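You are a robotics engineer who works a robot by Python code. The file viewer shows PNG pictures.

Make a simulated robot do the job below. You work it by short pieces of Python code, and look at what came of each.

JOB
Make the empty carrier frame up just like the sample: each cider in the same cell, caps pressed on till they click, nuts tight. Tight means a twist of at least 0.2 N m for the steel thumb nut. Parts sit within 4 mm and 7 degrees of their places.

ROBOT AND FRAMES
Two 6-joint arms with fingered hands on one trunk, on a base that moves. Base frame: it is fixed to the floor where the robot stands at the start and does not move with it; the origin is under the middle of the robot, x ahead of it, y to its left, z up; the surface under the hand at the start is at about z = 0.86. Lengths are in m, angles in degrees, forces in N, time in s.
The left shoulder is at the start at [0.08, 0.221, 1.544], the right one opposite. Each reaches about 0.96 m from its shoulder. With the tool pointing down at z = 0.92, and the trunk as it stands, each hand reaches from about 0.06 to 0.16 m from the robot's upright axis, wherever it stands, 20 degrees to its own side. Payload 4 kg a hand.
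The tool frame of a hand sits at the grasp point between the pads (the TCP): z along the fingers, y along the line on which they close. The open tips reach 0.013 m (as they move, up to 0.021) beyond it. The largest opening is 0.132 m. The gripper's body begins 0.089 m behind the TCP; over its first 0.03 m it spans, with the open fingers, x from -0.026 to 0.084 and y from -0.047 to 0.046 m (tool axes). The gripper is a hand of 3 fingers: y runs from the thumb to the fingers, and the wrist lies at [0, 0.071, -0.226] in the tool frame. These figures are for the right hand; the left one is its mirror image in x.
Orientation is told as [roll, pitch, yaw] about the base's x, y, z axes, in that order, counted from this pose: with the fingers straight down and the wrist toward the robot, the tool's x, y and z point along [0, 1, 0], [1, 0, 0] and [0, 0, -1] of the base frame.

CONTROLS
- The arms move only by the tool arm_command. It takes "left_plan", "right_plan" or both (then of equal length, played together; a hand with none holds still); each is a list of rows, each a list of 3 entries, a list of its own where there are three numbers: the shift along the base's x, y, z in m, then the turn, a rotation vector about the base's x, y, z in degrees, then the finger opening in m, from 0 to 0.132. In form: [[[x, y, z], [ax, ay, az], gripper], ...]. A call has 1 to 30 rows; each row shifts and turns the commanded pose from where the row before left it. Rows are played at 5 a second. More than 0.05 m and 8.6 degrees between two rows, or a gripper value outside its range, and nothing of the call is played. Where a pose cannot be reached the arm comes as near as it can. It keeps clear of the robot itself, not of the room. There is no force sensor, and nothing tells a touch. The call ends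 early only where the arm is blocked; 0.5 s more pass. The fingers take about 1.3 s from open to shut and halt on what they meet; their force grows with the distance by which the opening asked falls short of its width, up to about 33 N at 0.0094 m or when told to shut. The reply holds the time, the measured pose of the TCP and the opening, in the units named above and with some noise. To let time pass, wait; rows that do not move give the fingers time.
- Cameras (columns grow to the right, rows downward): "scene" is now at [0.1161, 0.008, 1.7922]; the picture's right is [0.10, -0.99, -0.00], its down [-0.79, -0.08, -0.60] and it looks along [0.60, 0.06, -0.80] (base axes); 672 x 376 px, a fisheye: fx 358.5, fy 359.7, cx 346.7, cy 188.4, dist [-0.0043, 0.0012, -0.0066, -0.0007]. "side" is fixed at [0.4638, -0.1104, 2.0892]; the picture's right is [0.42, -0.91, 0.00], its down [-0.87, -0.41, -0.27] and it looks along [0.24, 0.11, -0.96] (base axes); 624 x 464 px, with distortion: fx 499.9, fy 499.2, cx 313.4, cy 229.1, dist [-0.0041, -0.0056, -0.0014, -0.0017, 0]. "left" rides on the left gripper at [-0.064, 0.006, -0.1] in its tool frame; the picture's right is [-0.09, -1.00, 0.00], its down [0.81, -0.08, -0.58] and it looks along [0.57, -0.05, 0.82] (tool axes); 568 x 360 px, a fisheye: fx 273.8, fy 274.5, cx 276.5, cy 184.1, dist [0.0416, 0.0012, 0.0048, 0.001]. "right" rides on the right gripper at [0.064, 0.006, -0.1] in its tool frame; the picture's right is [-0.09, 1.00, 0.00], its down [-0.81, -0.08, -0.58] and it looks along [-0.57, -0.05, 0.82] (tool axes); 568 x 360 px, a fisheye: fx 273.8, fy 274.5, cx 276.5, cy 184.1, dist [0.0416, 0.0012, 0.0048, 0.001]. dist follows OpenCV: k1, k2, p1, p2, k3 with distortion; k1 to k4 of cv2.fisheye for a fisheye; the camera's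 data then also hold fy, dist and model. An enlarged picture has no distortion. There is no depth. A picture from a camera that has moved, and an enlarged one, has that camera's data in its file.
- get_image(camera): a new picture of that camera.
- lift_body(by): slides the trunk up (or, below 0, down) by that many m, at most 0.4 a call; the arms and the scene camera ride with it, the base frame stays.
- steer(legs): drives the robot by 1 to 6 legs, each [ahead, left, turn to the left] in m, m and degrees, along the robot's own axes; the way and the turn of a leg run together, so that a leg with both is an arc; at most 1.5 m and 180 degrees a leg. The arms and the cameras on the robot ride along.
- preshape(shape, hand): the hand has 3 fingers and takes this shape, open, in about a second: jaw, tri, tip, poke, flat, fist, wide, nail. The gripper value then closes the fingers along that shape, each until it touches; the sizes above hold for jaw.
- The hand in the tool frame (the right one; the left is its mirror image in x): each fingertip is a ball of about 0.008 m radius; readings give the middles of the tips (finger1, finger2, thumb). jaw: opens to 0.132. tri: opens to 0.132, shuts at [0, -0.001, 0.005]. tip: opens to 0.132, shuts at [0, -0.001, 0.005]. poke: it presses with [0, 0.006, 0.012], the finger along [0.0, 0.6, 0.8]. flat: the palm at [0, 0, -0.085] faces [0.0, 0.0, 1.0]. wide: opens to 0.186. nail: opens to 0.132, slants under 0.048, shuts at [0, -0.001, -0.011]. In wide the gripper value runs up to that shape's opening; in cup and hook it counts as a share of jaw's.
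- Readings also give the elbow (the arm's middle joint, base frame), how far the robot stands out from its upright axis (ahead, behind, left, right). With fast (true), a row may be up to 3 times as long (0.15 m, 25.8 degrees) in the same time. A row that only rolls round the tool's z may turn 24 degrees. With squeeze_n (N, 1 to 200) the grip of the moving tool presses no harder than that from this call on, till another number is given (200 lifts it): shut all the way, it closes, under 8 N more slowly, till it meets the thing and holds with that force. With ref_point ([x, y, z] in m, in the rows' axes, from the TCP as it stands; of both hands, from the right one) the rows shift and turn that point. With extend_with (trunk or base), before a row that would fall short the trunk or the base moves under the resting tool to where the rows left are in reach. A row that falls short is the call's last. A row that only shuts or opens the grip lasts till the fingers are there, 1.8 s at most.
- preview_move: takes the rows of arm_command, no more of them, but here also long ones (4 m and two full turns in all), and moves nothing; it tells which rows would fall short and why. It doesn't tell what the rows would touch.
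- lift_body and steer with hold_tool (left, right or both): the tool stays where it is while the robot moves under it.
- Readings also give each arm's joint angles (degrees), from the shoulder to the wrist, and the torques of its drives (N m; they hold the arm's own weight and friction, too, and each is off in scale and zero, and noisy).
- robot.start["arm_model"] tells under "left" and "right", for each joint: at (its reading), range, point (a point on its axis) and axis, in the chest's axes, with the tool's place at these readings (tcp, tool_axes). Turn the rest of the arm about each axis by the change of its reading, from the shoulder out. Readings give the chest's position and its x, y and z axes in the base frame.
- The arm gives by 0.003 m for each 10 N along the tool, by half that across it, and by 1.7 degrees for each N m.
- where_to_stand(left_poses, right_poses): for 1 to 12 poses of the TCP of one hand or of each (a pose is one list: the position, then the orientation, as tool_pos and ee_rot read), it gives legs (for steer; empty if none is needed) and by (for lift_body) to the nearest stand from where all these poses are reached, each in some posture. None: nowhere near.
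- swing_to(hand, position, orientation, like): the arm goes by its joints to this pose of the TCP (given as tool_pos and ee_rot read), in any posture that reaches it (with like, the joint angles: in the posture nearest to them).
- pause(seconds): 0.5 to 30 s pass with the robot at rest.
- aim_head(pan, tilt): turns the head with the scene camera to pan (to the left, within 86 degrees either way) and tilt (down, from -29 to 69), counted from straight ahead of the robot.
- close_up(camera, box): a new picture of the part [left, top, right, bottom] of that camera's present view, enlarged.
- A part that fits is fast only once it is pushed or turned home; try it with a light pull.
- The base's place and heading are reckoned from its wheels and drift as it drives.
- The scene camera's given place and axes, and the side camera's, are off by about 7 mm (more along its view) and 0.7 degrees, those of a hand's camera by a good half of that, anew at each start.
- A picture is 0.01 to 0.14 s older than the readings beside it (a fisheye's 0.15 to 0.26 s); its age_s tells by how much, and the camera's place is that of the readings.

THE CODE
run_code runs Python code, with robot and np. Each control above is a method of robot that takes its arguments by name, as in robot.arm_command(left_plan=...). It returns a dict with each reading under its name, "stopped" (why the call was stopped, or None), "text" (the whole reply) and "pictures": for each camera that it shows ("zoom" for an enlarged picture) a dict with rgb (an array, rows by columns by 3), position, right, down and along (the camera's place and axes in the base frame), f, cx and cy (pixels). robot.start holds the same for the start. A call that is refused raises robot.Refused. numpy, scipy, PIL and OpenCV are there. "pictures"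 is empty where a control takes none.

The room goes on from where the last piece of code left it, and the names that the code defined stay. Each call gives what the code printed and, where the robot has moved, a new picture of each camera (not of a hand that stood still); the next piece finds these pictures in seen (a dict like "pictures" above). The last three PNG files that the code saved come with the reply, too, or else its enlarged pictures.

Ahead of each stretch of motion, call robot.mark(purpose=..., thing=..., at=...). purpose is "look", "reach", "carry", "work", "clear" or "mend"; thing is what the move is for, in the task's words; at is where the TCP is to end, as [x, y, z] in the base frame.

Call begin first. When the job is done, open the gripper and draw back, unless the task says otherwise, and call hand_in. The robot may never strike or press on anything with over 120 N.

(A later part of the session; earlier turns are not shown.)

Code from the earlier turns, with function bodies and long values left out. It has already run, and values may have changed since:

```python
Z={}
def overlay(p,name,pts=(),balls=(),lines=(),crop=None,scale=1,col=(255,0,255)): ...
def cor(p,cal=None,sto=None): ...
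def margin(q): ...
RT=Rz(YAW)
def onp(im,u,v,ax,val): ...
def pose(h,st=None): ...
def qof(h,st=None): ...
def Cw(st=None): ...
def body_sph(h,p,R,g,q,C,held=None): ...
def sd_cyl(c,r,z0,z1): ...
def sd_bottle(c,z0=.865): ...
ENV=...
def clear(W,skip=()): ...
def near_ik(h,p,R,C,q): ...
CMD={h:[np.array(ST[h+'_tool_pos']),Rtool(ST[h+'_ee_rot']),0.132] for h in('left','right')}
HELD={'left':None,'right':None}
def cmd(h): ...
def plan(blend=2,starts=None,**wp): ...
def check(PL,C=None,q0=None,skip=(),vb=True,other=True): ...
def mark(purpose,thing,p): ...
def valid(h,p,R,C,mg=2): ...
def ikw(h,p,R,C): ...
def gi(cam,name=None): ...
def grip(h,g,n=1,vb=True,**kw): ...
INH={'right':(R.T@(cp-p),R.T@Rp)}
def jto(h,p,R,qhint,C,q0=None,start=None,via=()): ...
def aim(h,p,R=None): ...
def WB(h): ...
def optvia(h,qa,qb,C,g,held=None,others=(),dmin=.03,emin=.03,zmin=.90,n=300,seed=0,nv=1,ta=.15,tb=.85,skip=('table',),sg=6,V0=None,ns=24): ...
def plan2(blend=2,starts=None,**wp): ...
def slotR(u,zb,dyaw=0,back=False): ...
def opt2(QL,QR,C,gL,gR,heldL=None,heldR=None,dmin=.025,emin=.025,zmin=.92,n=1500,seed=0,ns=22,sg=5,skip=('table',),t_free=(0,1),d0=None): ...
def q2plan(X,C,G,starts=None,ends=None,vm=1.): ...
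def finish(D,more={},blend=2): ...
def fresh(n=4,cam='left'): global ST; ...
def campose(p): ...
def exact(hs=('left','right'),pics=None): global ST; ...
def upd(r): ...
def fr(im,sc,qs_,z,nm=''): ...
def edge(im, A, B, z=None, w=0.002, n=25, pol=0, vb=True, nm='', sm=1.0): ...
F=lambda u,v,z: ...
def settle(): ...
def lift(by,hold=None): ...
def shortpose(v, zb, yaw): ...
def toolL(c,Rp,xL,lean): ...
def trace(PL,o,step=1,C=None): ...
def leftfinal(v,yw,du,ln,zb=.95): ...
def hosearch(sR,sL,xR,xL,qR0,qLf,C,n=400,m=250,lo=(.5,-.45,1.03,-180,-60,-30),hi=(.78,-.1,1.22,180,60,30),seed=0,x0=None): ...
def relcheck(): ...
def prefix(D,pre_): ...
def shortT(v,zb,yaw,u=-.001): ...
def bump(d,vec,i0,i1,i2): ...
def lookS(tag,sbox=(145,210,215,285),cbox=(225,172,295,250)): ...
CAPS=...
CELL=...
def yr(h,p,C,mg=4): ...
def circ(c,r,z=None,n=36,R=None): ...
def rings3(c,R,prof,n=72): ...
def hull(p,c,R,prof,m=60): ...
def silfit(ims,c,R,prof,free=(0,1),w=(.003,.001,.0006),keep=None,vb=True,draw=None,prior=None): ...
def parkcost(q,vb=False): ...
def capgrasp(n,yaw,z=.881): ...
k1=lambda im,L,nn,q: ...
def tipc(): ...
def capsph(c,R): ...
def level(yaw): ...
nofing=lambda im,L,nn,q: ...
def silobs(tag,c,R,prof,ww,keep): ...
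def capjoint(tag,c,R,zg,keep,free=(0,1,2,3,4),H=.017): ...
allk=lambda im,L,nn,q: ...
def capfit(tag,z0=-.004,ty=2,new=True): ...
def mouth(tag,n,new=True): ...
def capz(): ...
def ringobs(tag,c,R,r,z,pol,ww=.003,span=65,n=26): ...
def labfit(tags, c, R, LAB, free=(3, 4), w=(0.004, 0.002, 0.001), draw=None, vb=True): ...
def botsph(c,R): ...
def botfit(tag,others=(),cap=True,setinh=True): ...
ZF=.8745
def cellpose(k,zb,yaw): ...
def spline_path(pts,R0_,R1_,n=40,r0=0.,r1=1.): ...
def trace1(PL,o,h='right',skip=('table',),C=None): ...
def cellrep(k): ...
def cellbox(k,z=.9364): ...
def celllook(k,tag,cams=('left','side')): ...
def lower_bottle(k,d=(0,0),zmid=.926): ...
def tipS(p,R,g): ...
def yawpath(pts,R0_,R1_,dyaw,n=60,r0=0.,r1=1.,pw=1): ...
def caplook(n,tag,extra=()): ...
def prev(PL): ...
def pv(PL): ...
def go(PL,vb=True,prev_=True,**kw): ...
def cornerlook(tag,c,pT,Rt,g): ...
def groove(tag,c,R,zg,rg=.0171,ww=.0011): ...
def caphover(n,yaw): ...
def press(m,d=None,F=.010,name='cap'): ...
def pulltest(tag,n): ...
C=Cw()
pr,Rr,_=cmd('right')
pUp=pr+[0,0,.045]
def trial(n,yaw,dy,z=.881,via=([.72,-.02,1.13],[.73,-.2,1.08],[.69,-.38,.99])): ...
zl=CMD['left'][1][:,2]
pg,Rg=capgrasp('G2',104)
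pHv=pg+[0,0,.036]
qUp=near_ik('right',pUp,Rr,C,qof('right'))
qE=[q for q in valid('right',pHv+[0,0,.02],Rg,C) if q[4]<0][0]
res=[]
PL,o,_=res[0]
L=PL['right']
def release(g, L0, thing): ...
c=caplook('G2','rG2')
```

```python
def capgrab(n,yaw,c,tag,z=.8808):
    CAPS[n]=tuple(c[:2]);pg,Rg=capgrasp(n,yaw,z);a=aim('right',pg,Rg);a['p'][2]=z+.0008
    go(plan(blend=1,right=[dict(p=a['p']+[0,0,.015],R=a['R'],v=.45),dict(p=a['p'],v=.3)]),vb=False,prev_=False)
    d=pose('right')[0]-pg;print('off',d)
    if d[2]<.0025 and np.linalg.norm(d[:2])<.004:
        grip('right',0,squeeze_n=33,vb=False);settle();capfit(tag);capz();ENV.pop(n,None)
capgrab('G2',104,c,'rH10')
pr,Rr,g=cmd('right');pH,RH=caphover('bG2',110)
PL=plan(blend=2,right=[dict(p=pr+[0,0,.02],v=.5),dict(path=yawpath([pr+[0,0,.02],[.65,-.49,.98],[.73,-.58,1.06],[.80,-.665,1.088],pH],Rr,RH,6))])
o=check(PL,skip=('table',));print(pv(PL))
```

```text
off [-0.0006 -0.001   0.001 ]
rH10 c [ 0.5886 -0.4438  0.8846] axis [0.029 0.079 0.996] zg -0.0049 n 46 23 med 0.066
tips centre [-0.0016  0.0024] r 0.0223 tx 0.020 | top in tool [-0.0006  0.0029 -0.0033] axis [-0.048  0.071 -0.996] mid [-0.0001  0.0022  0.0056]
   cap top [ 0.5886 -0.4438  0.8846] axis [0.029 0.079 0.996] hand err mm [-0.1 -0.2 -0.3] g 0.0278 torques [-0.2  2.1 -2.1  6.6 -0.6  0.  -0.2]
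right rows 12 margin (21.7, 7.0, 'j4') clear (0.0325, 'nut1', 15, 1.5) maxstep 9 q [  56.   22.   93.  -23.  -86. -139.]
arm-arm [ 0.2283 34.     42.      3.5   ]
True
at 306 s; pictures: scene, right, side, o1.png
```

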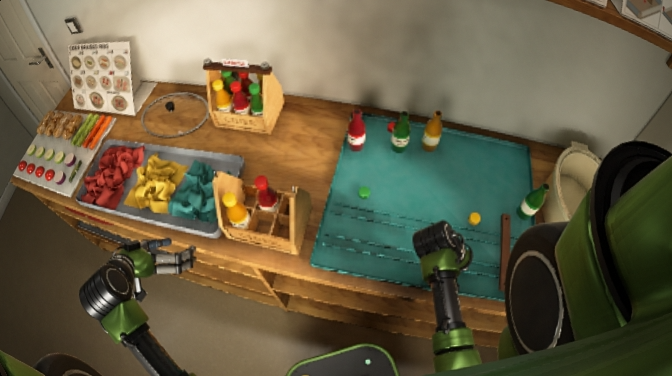

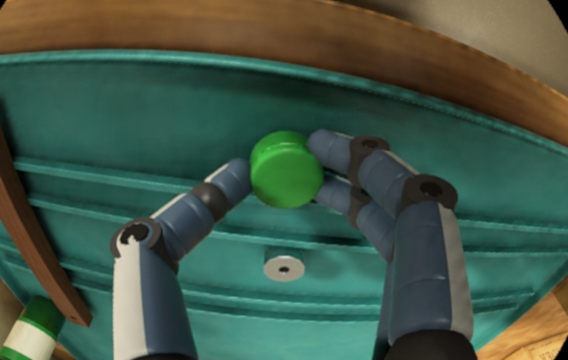

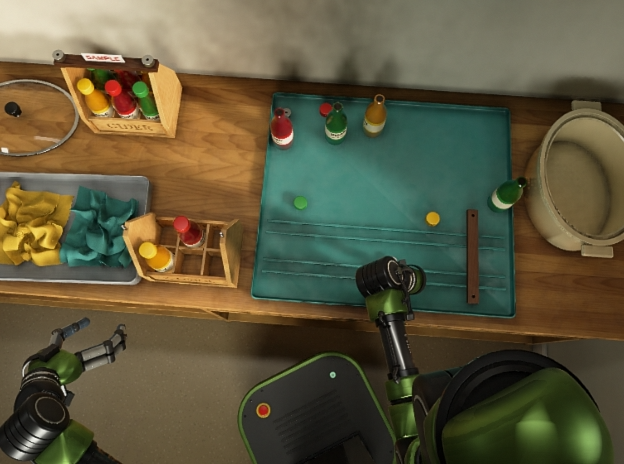

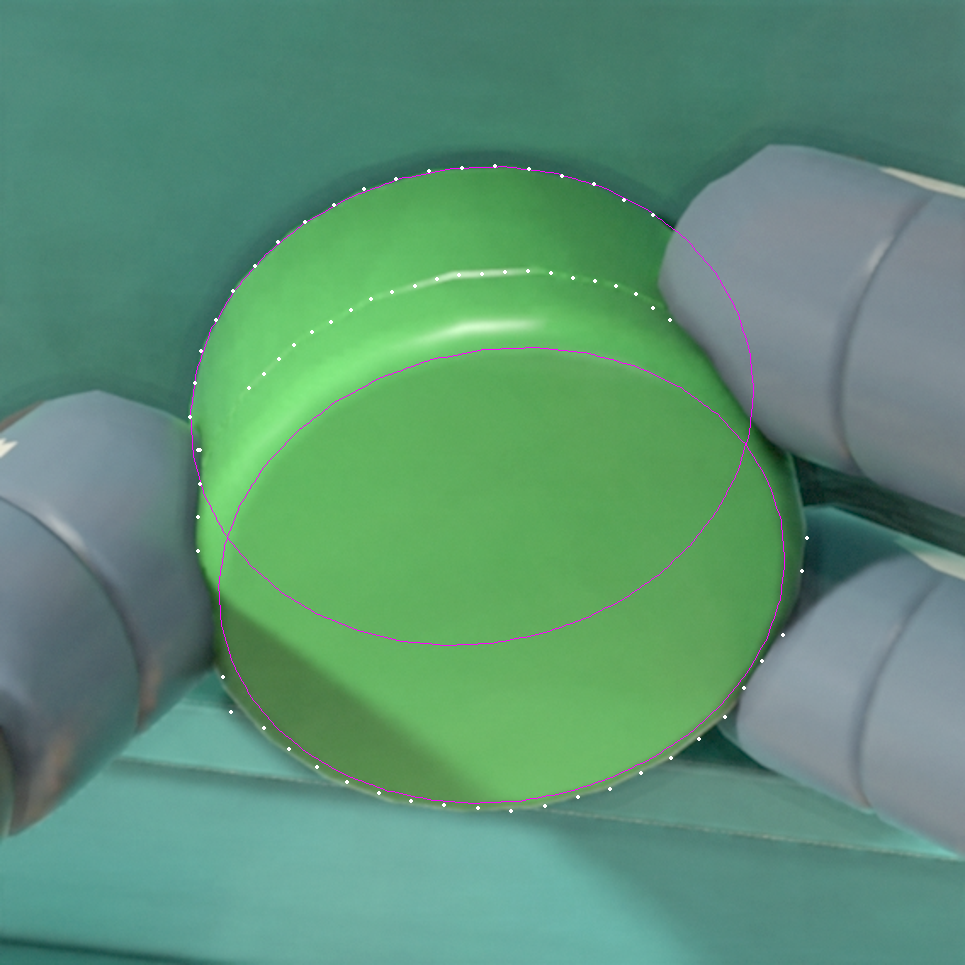

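```python
W=body_sph('right',pH-[0,0,.065],RH,.027,o['right']['q'],C);print('pot clearance',(ENV['pot'](W[:,:3])-W[:,3]).min())
mark('carry','green cap',pH-[0,0,.057])
go(PL,prev_=False);settle()
capfit('rH11');m=mouth('rM3','bG2')
```

```text
pot clearance 0.0036679103218078372
right p [ 0.8335 -0.701   1.0819] yaw 110.0 z [ 0.022  0.083 -0.996] err mm [ 1.  -0.6 -1.8] deg [ 0.  -0.1 -0.2] g 0.0269 q [  56.    21.5   92.9  -22.7  -85.9 -138.4]
rH11 c [ 0.8341 -0.6987  1.0848] axis [ 0.013 -0.011  1.   ] zg -0.0049 n 48 26 med 0.049
tips centre [-0.0018  0.0015] r 0.0226 tx 0.066 | top in tool [-0.0011  0.002  -0.003 ] axis [-0.057  0.057 -0.997] mid [-0.0006  0.0015  0.006 ]
['rM3'] c [ 0.8332 -0.699   1.0252] axis [0. 0. 1.] r 0.0088 med res mm 0.03 inl 42 / 42
mouth [ 0.8332 -0.699   1.0252] vs stored mm [ 1.2 -1.2  0. ] | cap bottom - mouth mm [ 0.7  0.5 42.6] cap axis [ 0.013 -0.011  1.   ]
at 310 s; pictures: scene, right, side, o1.png, o2.png
```

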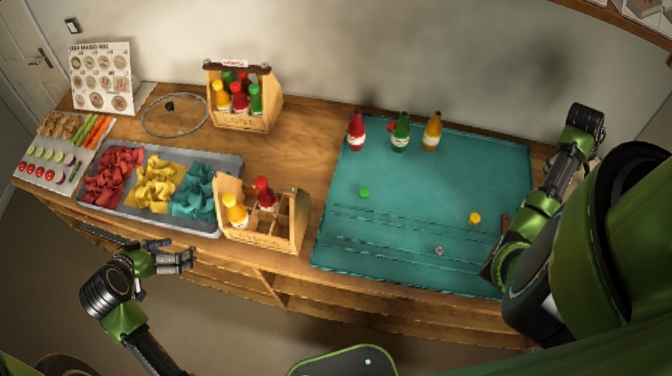

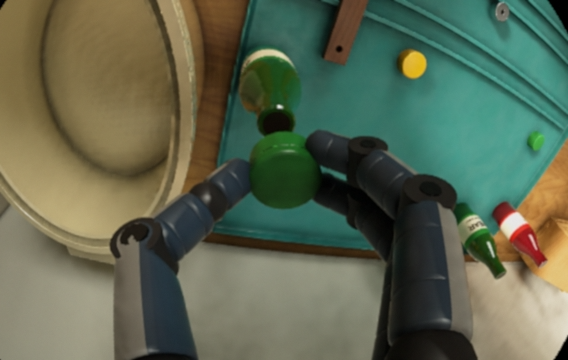

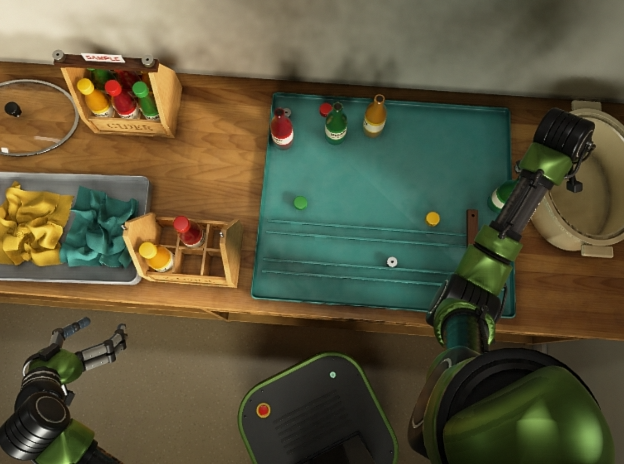

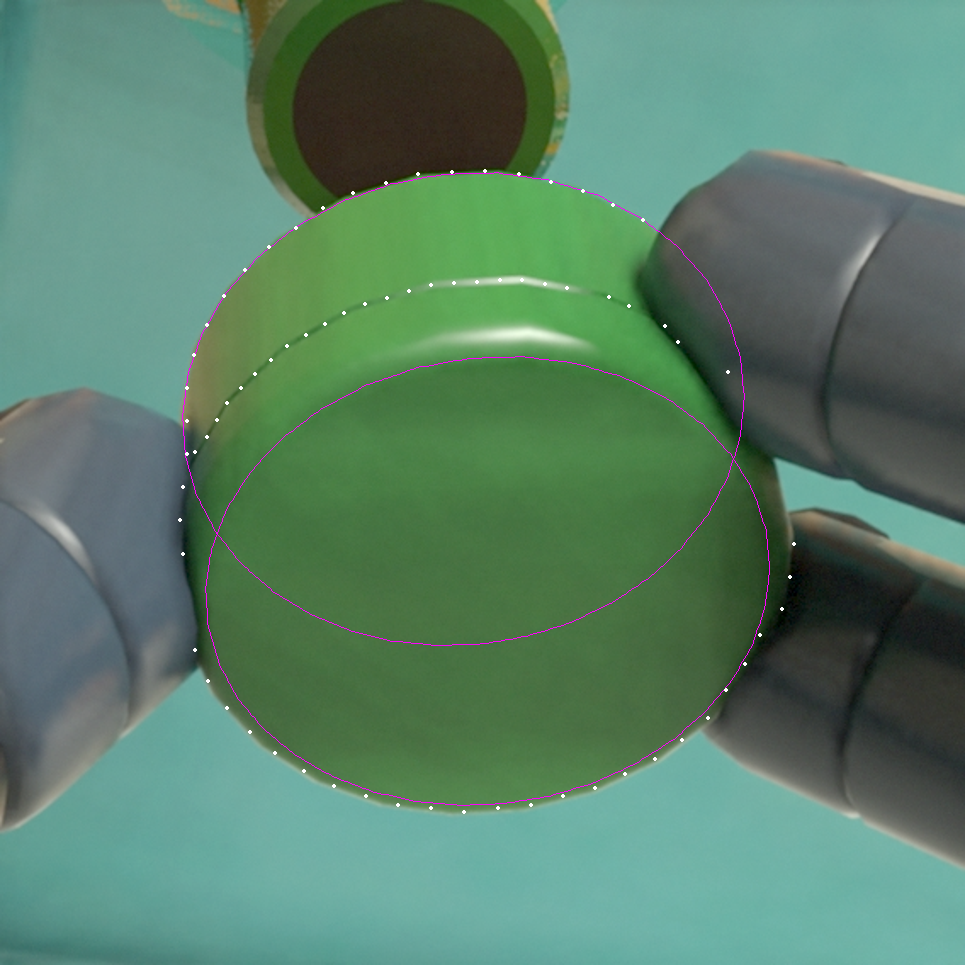

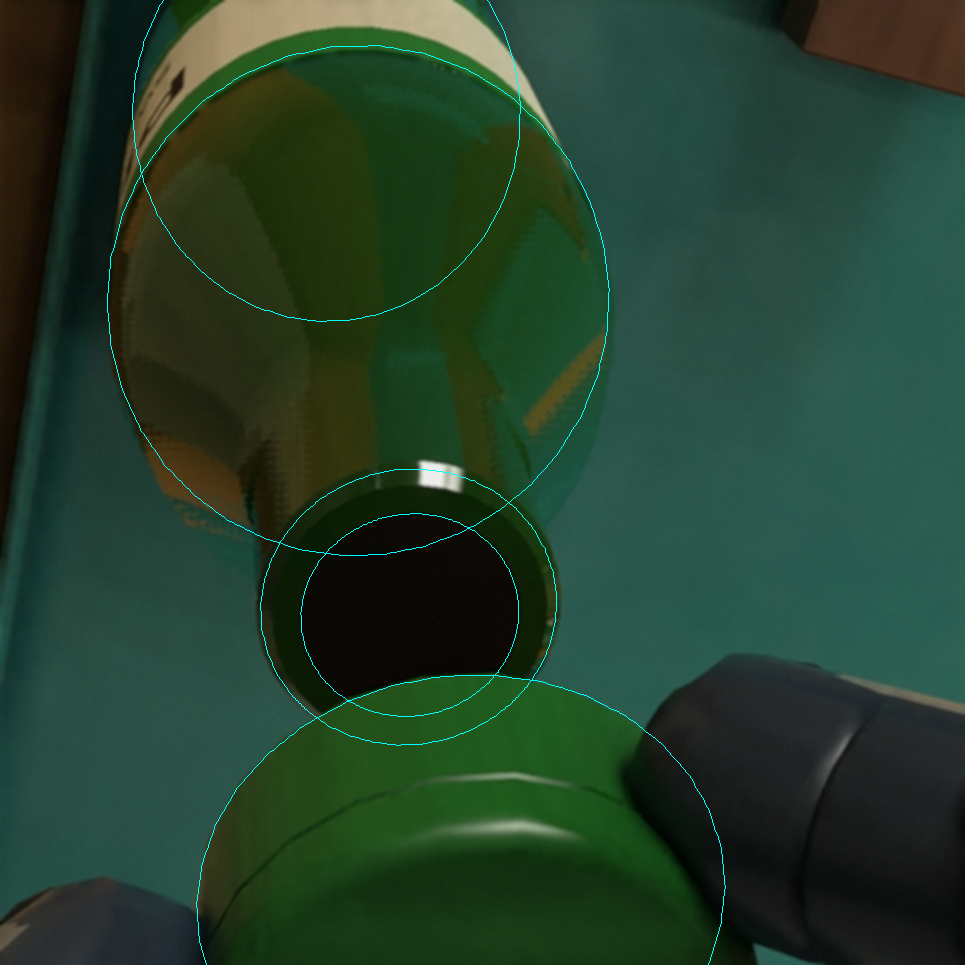

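```python
print([x.cell_contents for x in ENV['pot'].__closure__])
gi('right','rPot');gi('side','sPot')
rp=[(174,0),(189,40),(196,90),(196,140),(188,185),(160,225),(110,253),(50,243),(15,215),(0,195)]
sp=[(538,180),(541,150),(553,125),(545,205),(560,228),(585,241),(612,242),(590,109),(615,112)]
for z in(.96,.98,1.0,1.02,1.04):
    out=[]
    for im,pts in(('rPot',rp),('sPot',sp)):
        Q=np.array([onp(im,u,v,2,z)[:2] for u,v in pts]);s=np.linalg.lstsq(np.c_[2*Q,np.ones(len(Q))],(Q**2).sum(1),rcond=None)[0];out.append((s[:2].round(3),round(np.sqrt(s[2]+s[:2]@s[:2]),3)))
    print(z,out)
overlay(cor(Z['rPot']),'o1',pts=[RT@onp('rPot',u,v,2,1.) for u,v in rp],scale=2)
overlay(cor(Z['sPot']),'o2',pts=[RT@onp('sPot',u,v,2,1.) for u,v in sp],crop=(470,80,624,280),scale=4)
```

```text
[(0.87, -0.89), 0.15, 0.86, 1.02]
0.96 [(array([ 0.91 , -0.921]), np.float64(0.176)), (array([ 0.888, -0.932]), np.float64(0.175))]
0.98 [(array([ 0.897, -0.904]), np.float64(0.16)), (array([ 0.879, -0.92 ]), np.float64(0.172))]
1.0 [(array([ 0.884, -0.887]), np.float64(0.145)), (array([ 0.87 , -0.908]), np.float64(0.169))]
1.02 [(array([ 0.871, -0.869]), np.float64(0.129)), (array([ 0.862, -0.896]), np.float64(0.166))]
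1.04 [(array([ 0.858, -0.852]), np.float64(0.113)), (array([ 0.853, -0.884]), np.float64(0.163))]
at 310 s; pictures: o1.png, o2.png
```

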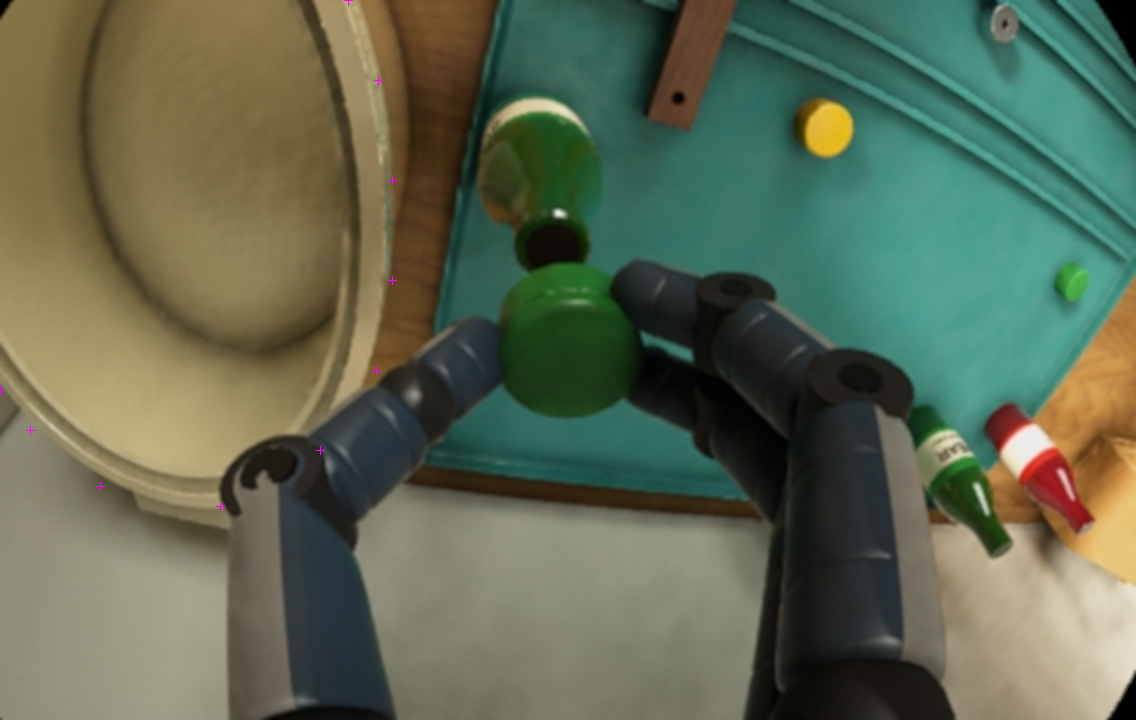

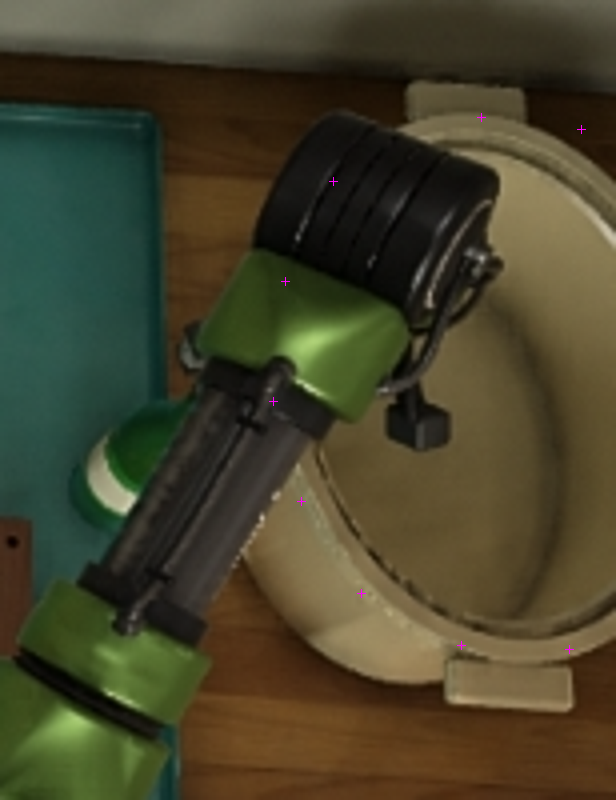

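```python
for z in(.96,.98,1.0,1.02,1.04):
    a=np.array([onp('rPot',u,v,2,z)[:2] for u,v in rp[:5]]);b=np.array([onp('sPot',u,v,2,z)[:2] for u,v in[(538,180),(537,170),(540,190),(545,205),(560,228)]])
    print(z,a.round(3).tolist(),b.round(3).tolist())
pE=pose('right')[0]-[0,0,.062];W=body_sph('right',pE,pose('right')[1],.027,None,C)[16:24];print(W.round(3))
```

```text
0.96 [[0.774, -0.789], [0.803, -0.772], [0.844, -0.761], [0.892, -0.755], [0.945, -0.759]] [[0.864, -0.764], [0.89, -0.762], [0.839, -0.767], [0.802, -0.778], [0.748, -0.811]]
0.98 [[0.773, -0.784], [0.8, -0.768], [0.837, -0.758], [0.88, -0.753], [0.929, -0.756]] [[0.856, -0.755], [0.881, -0.753], [0.831, -0.758], [0.795, -0.769], [0.741, -0.801]]
1.0 [[0.772, -0.778], [0.796, -0.765], [0.83, -0.755], [0.869, -0.751], [0.913, -0.754]] [[0.847, -0.746], [0.872, -0.744], [0.823, -0.749], [0.787, -0.759], [0.735, -0.791]]
1.02 [[0.772, -0.773], [0.793, -0.761], [0.823, -0.752], [0.857, -0.748], [0.897, -0.751]] [[0.839, -0.737], [0.863, -0.736], [0.815, -0.74], [0.78, -0.75], [0.729, -0.781]]
1.04 [[0.771, -0.767], [0.79, -0.757], [0.815, -0.749], [0.846, -0.746], [0.88, -0.748]] [[0.831, -0.728], [0.855, -0.727], [0.807, -0.732], [0.773, -0.741], [0.723, -0.772]]
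[[ 0.843 -0.741  1.112  0.013]
 [ 0.846 -0.745  1.092  0.013]
 [ 0.848 -0.749  1.072  0.013]
 [ 0.851 -0.753  1.052  0.013]
 [ 0.848 -0.742  1.041  0.011]
 [ 0.845 -0.732  1.029  0.01 ]
 [ 0.843 -0.726  1.021  0.009]
 [ 0.841 -0.72   1.014  0.008]]
at 310 s; pictures: none, as the robot has not moved
```

```python
ENV['pot']=sd_cyl((.87,-.90),.15,.86,.992)
if press(m,name='green cap',F=.011):
    pulltest('B5','bG2')
```

```text
cap top [ 0.8335 -0.6977  1.031 ] axis [ 0.013 -0.01   1.   ] hand err mm [ 1.1  0.9 -2. ] g 0.0269 torques [ 0.1 15.4 -1.7  7.1 -0.4  0.6 -0.1]
   cap top [ 0.8318 -0.6966  1.0267] axis [ 0.005 -0.007  1.   ] hand err mm [-0.6  2.   6.8] g 0.028 torques [-0.4  8.6 -0.9  2.5  0.2 -0.3 -0.3]
   cap top [ 0.8325 -0.6985  1.0373] axis [ 0.012 -0.011  1.   ] hand err mm [ 0.1  0.2 -2.5] g 0.0263 torques [-0.7 19.  -1.1  7.7 -0.4  0.7 -0.2]
rB5c c [ 0.8327 -0.6993  1.0378] axis [ 0.009 -0.027  1.   ] zg -0.0049 n 48 27 med 0.054
tips centre [-0.0013  0.0005] r 0.0216 tx -0.020 | top in tool [-0.001   0.0012 -0.0036] axis [-0.048  0.042 -0.998] mid [-0.0006  0.0009  0.0053]
['rB5'] top [ 0.8327 -0.6993  1.0378] axis [ 0.0111 -0.0195  0.9997] bottom [ 0.8309 -0.6961  0.8734] LAB [ 0.0275 -0.0882 -0.1219] n [52] med 0.11
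['scB5'] top [ 0.8337 -0.6982  1.0378] axis [ 0.0111 -0.0195  0.9997] bottom [ 0.8319 -0.695   0.8734] LAB [ 0.0275 -0.0895 -0.1241] n [16] med 0.13
in tool [-0.001   0.0012 -0.0036] [-0.0528  0.0487 -0.9974]
['cB5h', 'rB5'] top [ 0.8334 -0.6989  1.036 ] axis [ 0.0111 -0.0195  0.9997] bottom [ 0.8315 -0.6957  0.8716] LAB [ 0.0275 -0.0895 -0.1241] n [14, 52] med 0.12
at 314 s; pictures: scene, right, side, o1.png, o2.png
```

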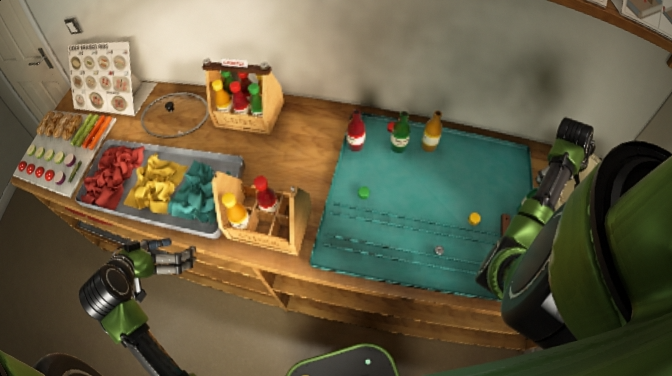

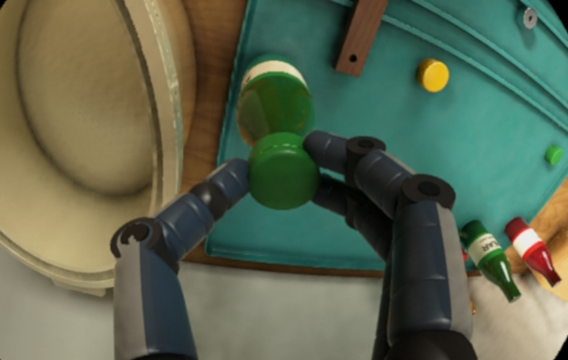

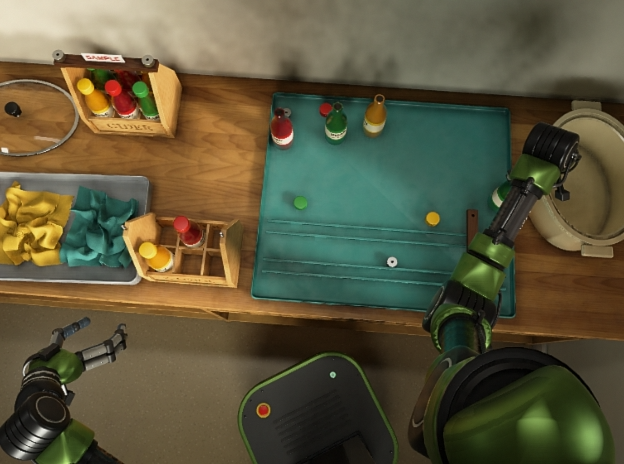

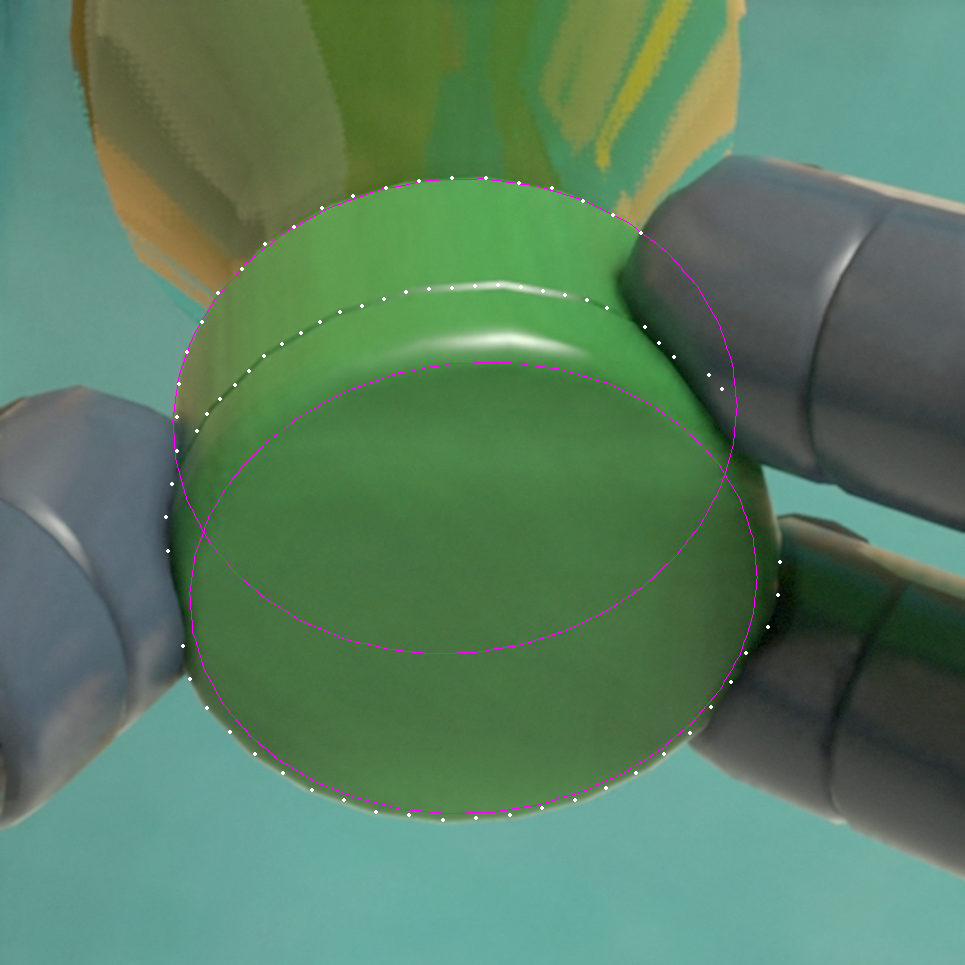

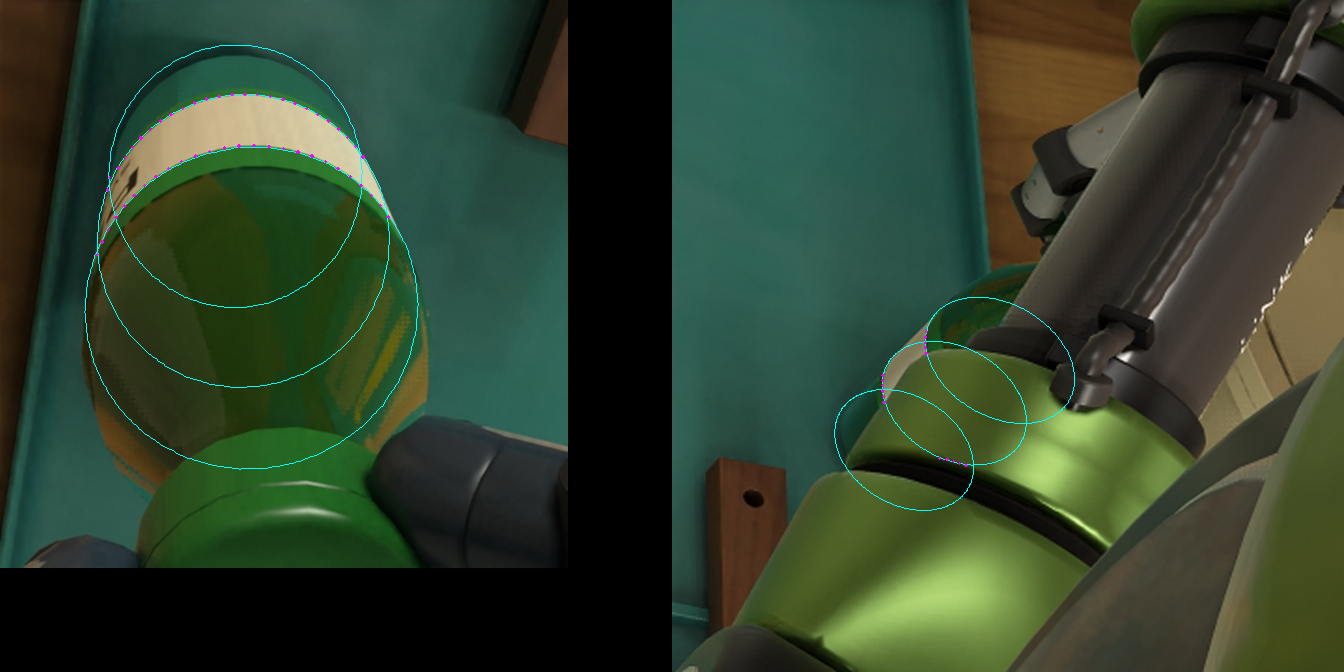

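```python
ENV.pop('bG2',None)
pr,Rr,g=cmd('right');pH,RH=cellpose('BL',.952,196);pe,Re=cellpose('BL',ZF,196);pH=pH+[0,-.003,0]
off=pH-np.r_[CELL['BL']+[0,-.003],pH[2]]
PL=plan(blend=3,right=[dict(path=yawpath([pr,pr+[0,.025,.042],[.825,-.56,1.112],[.81,-.3,1.125],[.795,-.04,1.125],off+[.765,.078,1.123],off+[.718,.111,1.12],pH],Rr,RH,86,r1=.9),v=.95)])
o=check(PL,skip=('table',));trace1(PL,o)
for g in(.027,.044): print(g,clear(body_sph('right',pe,Re,g,near_ik('right',pe,Re,C,o['right']['q']),C),('table',)))
print(pv(PL))
```

```text
right rows 25 margin (18.8, 10.0, 'j4') clear (0.0052, 'wallL', 54, 24.5) maxstep 6 q [ -32.   37.   73.  -25.  -81. -134.]
arm-arm [ 0.1883  7.     11.     25.    ]
0 [ 0.832 -0.701  1.037] yaw 110 g 0.000 28.0 pot 56 zmin 0.874
1 [ 0.832 -0.697  1.043] yaw 111 g 0.000 31.2 pot 56 zmin 0.880
2 [ 0.832 -0.685  1.059] yaw 113 g 0.000 27.5 handle 50 zmin 0.896
3 [ 0.831 -0.661  1.079] yaw 117 g 0.000 33.6 handle 50 zmin 0.916
4 [ 0.829 -0.627  1.098] yaw 121 g 0.000 49.5 handle 52 zmin 0.935
5 [ 0.827 -0.586  1.108] yaw 125 g 0.000 62.9 handle 36 zmin 0.945
6 [ 0.824 -0.545  1.113] yaw 130 g 0.000 70.8 Y2 52 zmin 0.950
7 [ 0.821 -0.503  1.117] yaw 134 g 0.000 75.1 Y2 34 zmin 0.954
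8 [ 0.819 -0.461  1.119] yaw 138 g 0.000 88.8 Y2 34 zmin 0.957
9 [ 0.816 -0.419  1.122] yaw 143 g 0.000 113.3 Y2 36 zmin 0.959
10 [ 0.814 -0.377  1.123] yaw 147 g 0.000 144.2 Y2 36 zmin 0.960
11 [ 0.812 -0.335  1.124] yaw 151 g 0.000 130.2 G1 46 zmin 0.961
12 [ 0.81  -0.293  1.125] yaw 156 g 0.000 102.4 G1 46 zmin 0.962
13 [ 0.808 -0.251  1.125] yaw 160 g 0.000 84.6 G1 46 zmin 0.963
14 [ 0.805 -0.209  1.126] yaw 164 g 0.000 81.2 G1 44 zmin 0.963
15 [ 0.803 -0.167  1.126] yaw 169 g 0.000 81.2 G1 34 zmin 0.963
16 [ 0.801 -0.125  1.126] yaw 173 g 0.000 86.3 wallR 48 zmin 0.963
17 [ 0.798 -0.083  1.125] yaw 178 g 0.000 65.1 wallR 48 zmin 0.963
18 [ 0.795 -0.041  1.125] yaw 182 g 0.000 59.2 wallR 50 zmin 0.962
19 [0.789 0.    1.124] yaw 186 g 0.000 61.0 slatB 48 zmin 0.962
20 [0.779 0.04  1.124] yaw 191 g 0.000 50.2 BM 48 zmin 0.961
21 [0.759 0.074 1.123] yaw 194 g 0.000 33.9 BM 50 zmin 0.960
22 [0.729 0.098 1.12 ] yaw 196 g 0.000 18.0 BM 50 zmin 0.957
23 [0.7   0.11  1.117] yaw 196 g 0.000 9.2 wallL 45 zmin 0.954
24 [0.681 0.113 1.114] yaw 196 g 0.000 5.2 wallL 55 zmin 0.951
25 [0.673 0.113 1.113] yaw 196 g 0.000 5.2 wallL 56 zmin 0.950
0.027 (0.009724102209492004, 'FL', 13)
0.044 (0.004550445670477238, 'FL', 13)
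True
at 314 s; pictures: scene, side
```

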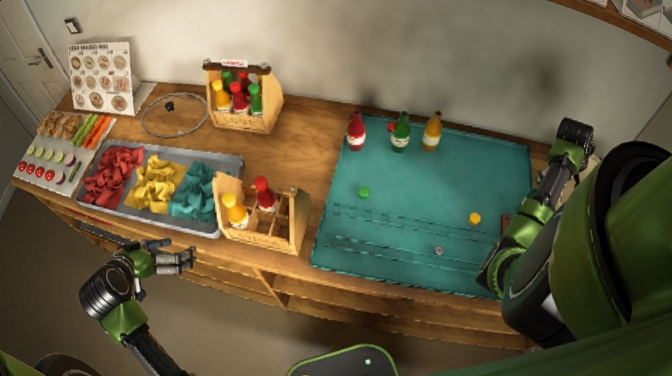

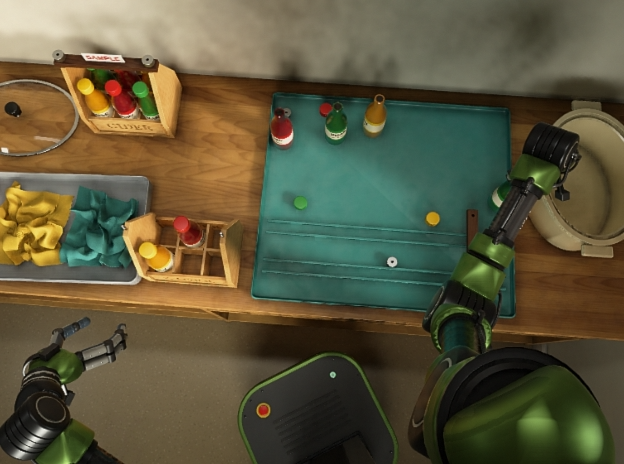

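```python
path=yawpath([pr,pr+[0,.025,.042],[.825,-.56,1.112],[.81,-.3,1.125],[.795,-.04,1.125],off+[.765,.08,1.123],off+[.718,.111,1.12],pH],Rr,RH,86,r1=.9,n=100)
k=next(i for i,(p,R) in enumerate(path) if p[1]>.06)
PL=plan(blend=3,right=[dict(path=path[:k],v=.95),dict(path=path[k:],v=.6)])
o=check(PL,skip=('table',))
mark('carry','pear cider',pe)
go(PL);settle();botfit('B6',('scene','side'));cellrep('BL');celllook('BL','C5')
```

```text
right rows 26 margin (18.8, 10.0, 'j4') clear (0.0051, 'wallL', 54, 25.0) maxstep 7 q [ -32.   37.   73.  -25.  -81. -134.]
arm-arm [ 0.1883  7.     11.     26.    ]
right p [0.6747 0.1138 1.1135] yaw -163.9 z [-0.067  0.034 -0.997] err mm [1.3 0.5 0.8] deg [-0.2  0.4  0. ] g 0.0263 q [ -32.1   36.5   73.4  -24.4  -81.7 -134.7]
rB6c c [0.6737 0.1141 1.1181] axis [ 0.013 -0.018  1.   ] zg -0.0049 n 47 26 med 0.064
tips centre [-0.0013  0.0005] r 0.0216 tx -0.020 | top in tool [-0.0008  0.0012 -0.0046] axis [-0.029  0.048 -0.998] mid [-0.0005  0.0008  0.0044]
['rB6'] top [0.6737 0.1141 1.1181] axis [ 0.0113 -0.0155  0.9998] bottom [0.6718 0.1167 0.9537] LAB [ 0.0275 -0.0882 -0.1219] n [52] med 0.09
['scB6'] top [0.6739 0.1156 1.1181] axis [ 0.0113 -0.0155  0.9998] bottom [0.672  0.1182 0.9537] LAB [ 0.0275 -0.0895 -0.1241] n [51] med 0.09
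['siB6'] top [0.6727 0.1147 1.1181] axis [ 0.0113 -0.0155  0.9998] bottom [0.6709 0.1172 0.9537] LAB [ 0.0275 -0.0895 -0.1241] n [8] med 0.08
in tool [-0.0008  0.0012 -0.0046] [-0.0328  0.0492 -0.9983]
bottom - cell mm [-0.4 -0.2] zb 0.9537 tilt deg [ 0.65 -0.89] hand err [1.3 0.5 0.7]
at 321 s; pictures: scene, right, side, o1.png, o3.png
```

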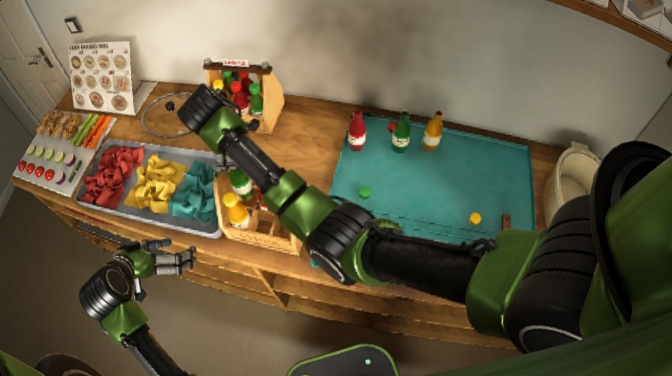

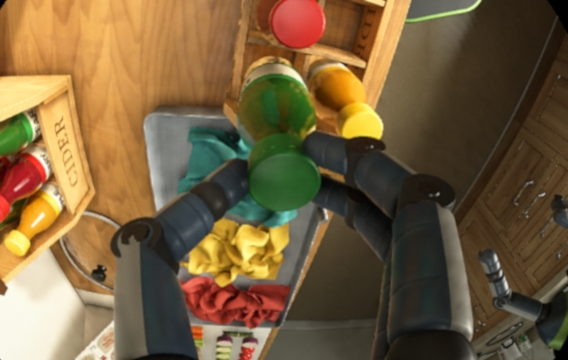

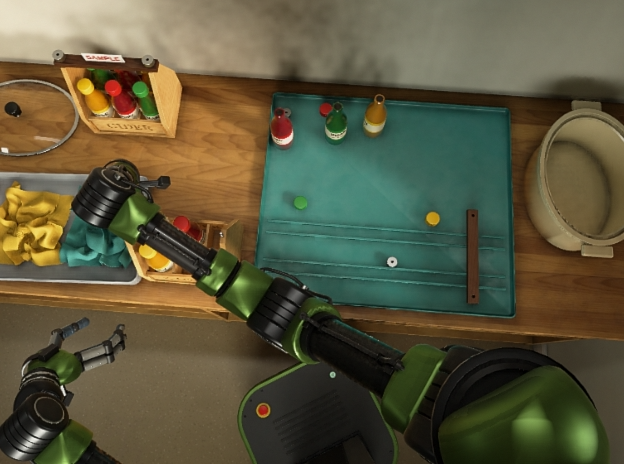

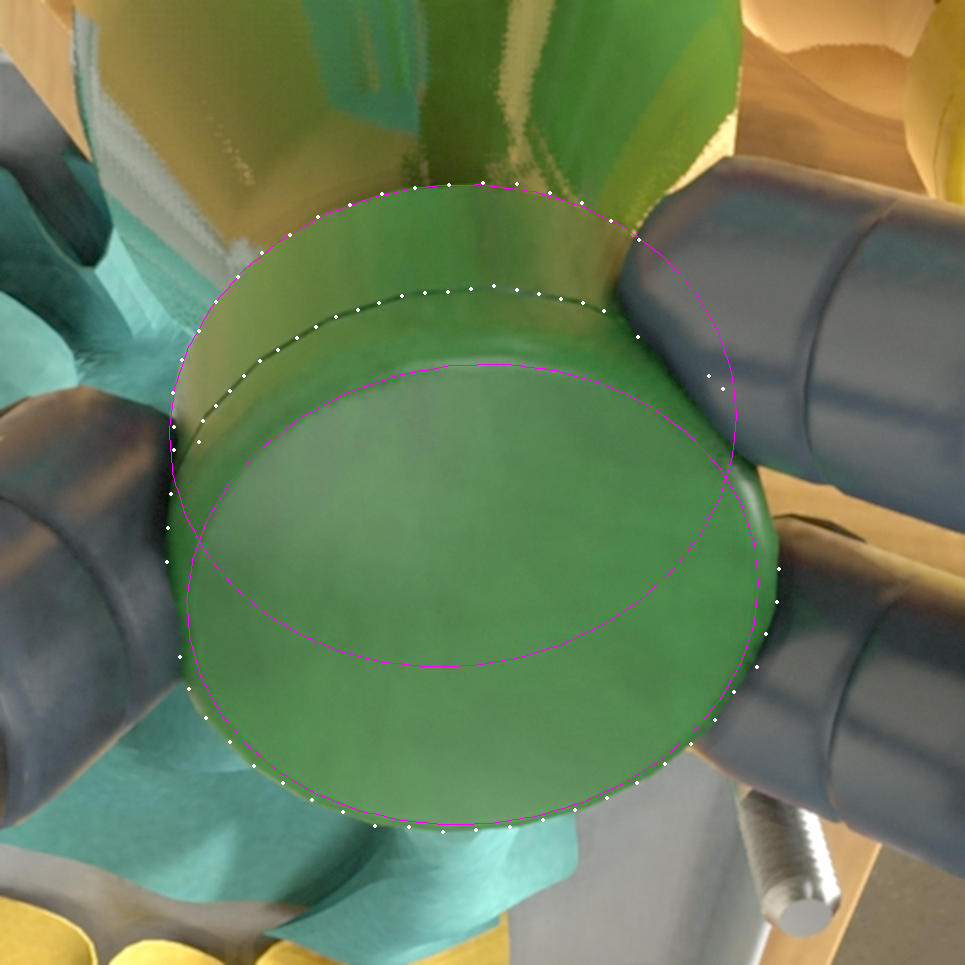

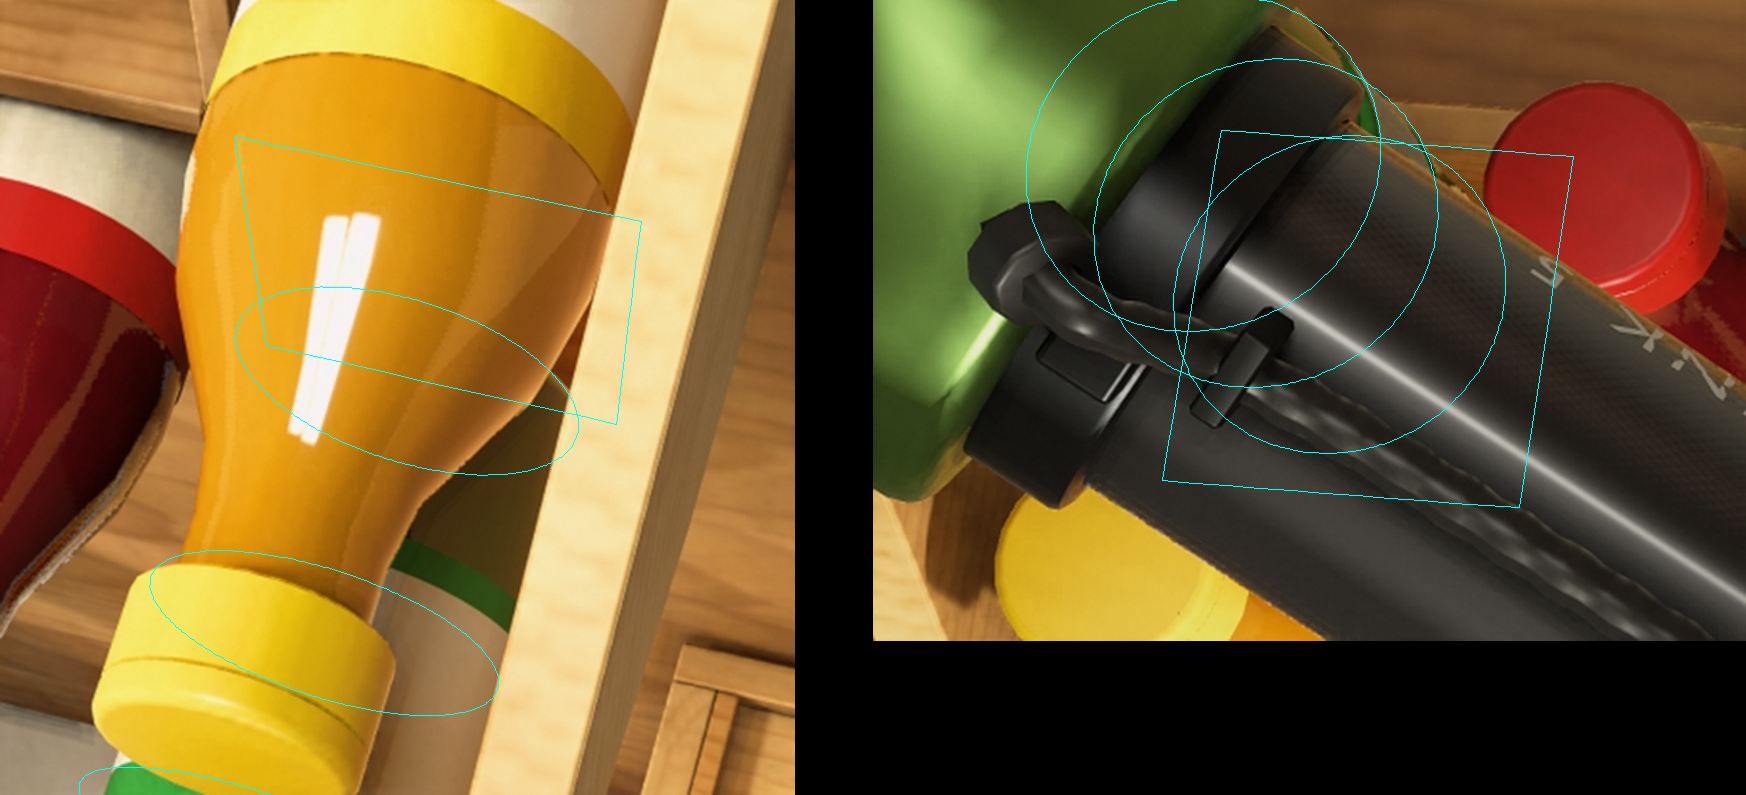

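```python
ok=lower_bottle('BL',d=(0,-.0012))
ENV['BL']=sd_bottle(CELL['BL'],ZF);HELD['right']=None
C=Cw();pr,Rr,_=cmd('right');pUp=pr+[0,0,.045]
pg,Rg=capgrasp('G1',180);pHv=pg+[0,0,.036]
path=yawpath([pUp,[.705,.06,1.095],[.75,-.04,1.07],[.78,-.15,.98],pHv+[0,0,.012]],Rr,Rg,-16)
PL=plan(blend=2,starts={'right':(pr,Rr,.042)},right=[dict(p=pUp,g=.042,v=.7),dict(path=path,g=.052),dict(p=pHv,v=.6)])
o=check(PL,skip=('table',));trace1(PL,o);print(pv(PL))
```

```text
bottom - cell mm [-0.   0.5] zb 0.9251 tilt deg [-0.2  -0.31] hand err [ 0.7  1.4 -0.3]
bottom - cell mm [1.4 1.8] zb 0.8744 tilt deg [-0.38 -0.38] hand err [1.6 2.4 2.7]
torques [0.38, 18.55, -1.04, 5.95, -0.24, 0.28, -0.22]
right rows 13 margin (29.4, 8.0, 'j5') clear (0.0015, 'FL', 13, 0.0) maxstep 7 q [  -2.   10.   81.  -24.  -58. -140.]
arm-arm [ 0.1707  5.     38.      0.    ]
0 [0.672 0.115 1.032] yaw 196 g 0.042 1.5 FL 13 zmin 1.018
1 [0.672 0.115 1.039] yaw 196 g 0.042 3.1 BL 23 zmin 1.025
2 [0.673 0.113 1.059] yaw 196 g 0.042 9.7 BL 23 zmin 1.045
3 [0.684 0.096 1.081] yaw 195 g 0.043 30.8 BL 15 zmin 1.067
4 [0.703 0.062 1.092] yaw 193 g 0.044 39.7 BM 7 zmin 1.078
5 [0.723 0.024 1.091] yaw 192 g 0.045 40.8 BM 15 zmin 1.078
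6 [ 0.74  -0.015  1.08 ] yaw 190 g 0.046 42.5 wallR 5 zmin 1.067
7 [ 0.754 -0.053  1.061] yaw 188 g 0.047 42.2 wallR 13 zmin 1.048
8 [ 0.765 -0.088  1.037] yaw 186 g 0.048 46.8 wallR 13 zmin 1.024
9 [ 0.773 -0.121  1.008] yaw 184 g 0.049 63.1 wallR 13 zmin 0.995
10 [ 0.781 -0.152  0.977] yaw 183 g 0.050 84.7 wallR 13 zmin 0.964
11 [ 0.787 -0.178  0.945] yaw 181 g 0.051 53.6 G1 7 zmin 0.933
12 [ 0.791 -0.192  0.924] yaw 180 g 0.052 32.7 G1 7 zmin 0.911
13 [ 0.792 -0.194  0.917] yaw 180 g 0.052 26.7 G1 7 zmin 0.905
True
at 324 s; pictures: scene, right, side
```

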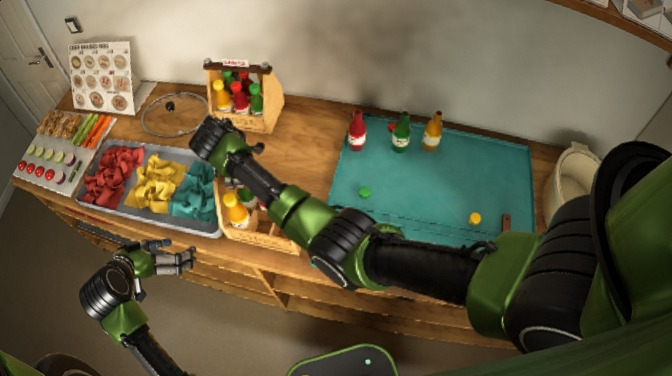

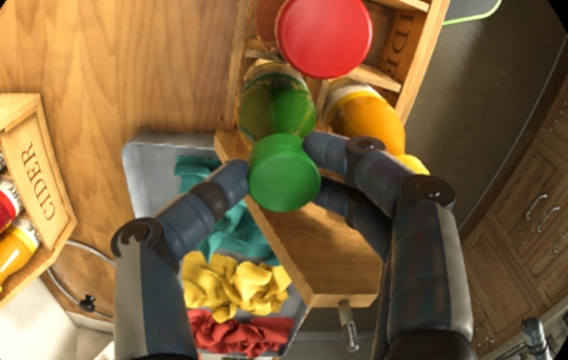

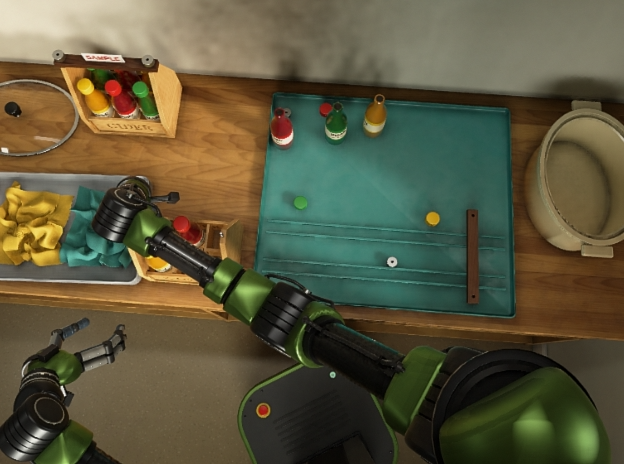

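```python
pUp=pr+[.001,.001,.045]
path=yawpath([pUp,[.705,.06,1.095],[.75,-.04,1.07],[.78,-.15,.98],pHv+[0,0,.012]],Rr,Rg,-16)
PL=plan(blend=2,starts={'right':(pr,Rr,.040)},right=[dict(p=pUp,g=.040,v=.7),dict(path=path,g=.052),dict(p=pHv,v=.6)]);L=PL['right']
release(.04,L[:3],'pear cider')
mark('reach','green cap',pg)
go({'right':L[2:]});settle()
c=caplook('G1','rG1')
if np.linalg.norm(c[:2]-CAPS['G1'])<.004: capgrab('G1',180,c,'rH12')
```

```text
right p [ 0.7924 -0.1926  0.916 ] yaw -179.8 z [-0.002  0.003 -1.   ] err mm [ 0.8  1.4 -1. ] deg [0.2 0.1 0.2] g 0.0505 q [  -2.8   10.    80.1  -24.6  -57.6 -139.4]
['rG1'] c [ 0.7903 -0.1941  0.8818] axis [0. 0. 1.] r 0.0171 med res mm 0.07 inl 52 / 54
cap moved by [-0.3 -0.1  0. ]
off [-0.0006  0.001   0.002 ]
rH12 c [ 0.7873 -0.1929  0.8858] axis [-0.07   0.022  0.997] zg -0.0049 n 48 20 med 0.061
tips centre [-0.0008  0.0029] r 0.0216 tx 0.000 | top in tool [-0.0003  0.0038 -0.0048] axis [-0.023  0.075 -0.997] mid [-0.      0.0031  0.0042]
   cap top [ 0.7873 -0.1929  0.8858] axis [-0.07   0.022  0.997] hand err mm [ 0.6  2.2 -0.5] g 0.0263 torques [-0.6 13.4 -0.1  6.7 -0.4  0.6 -0.2]
at 334 s; pictures: scene, right, side, o1.png
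```

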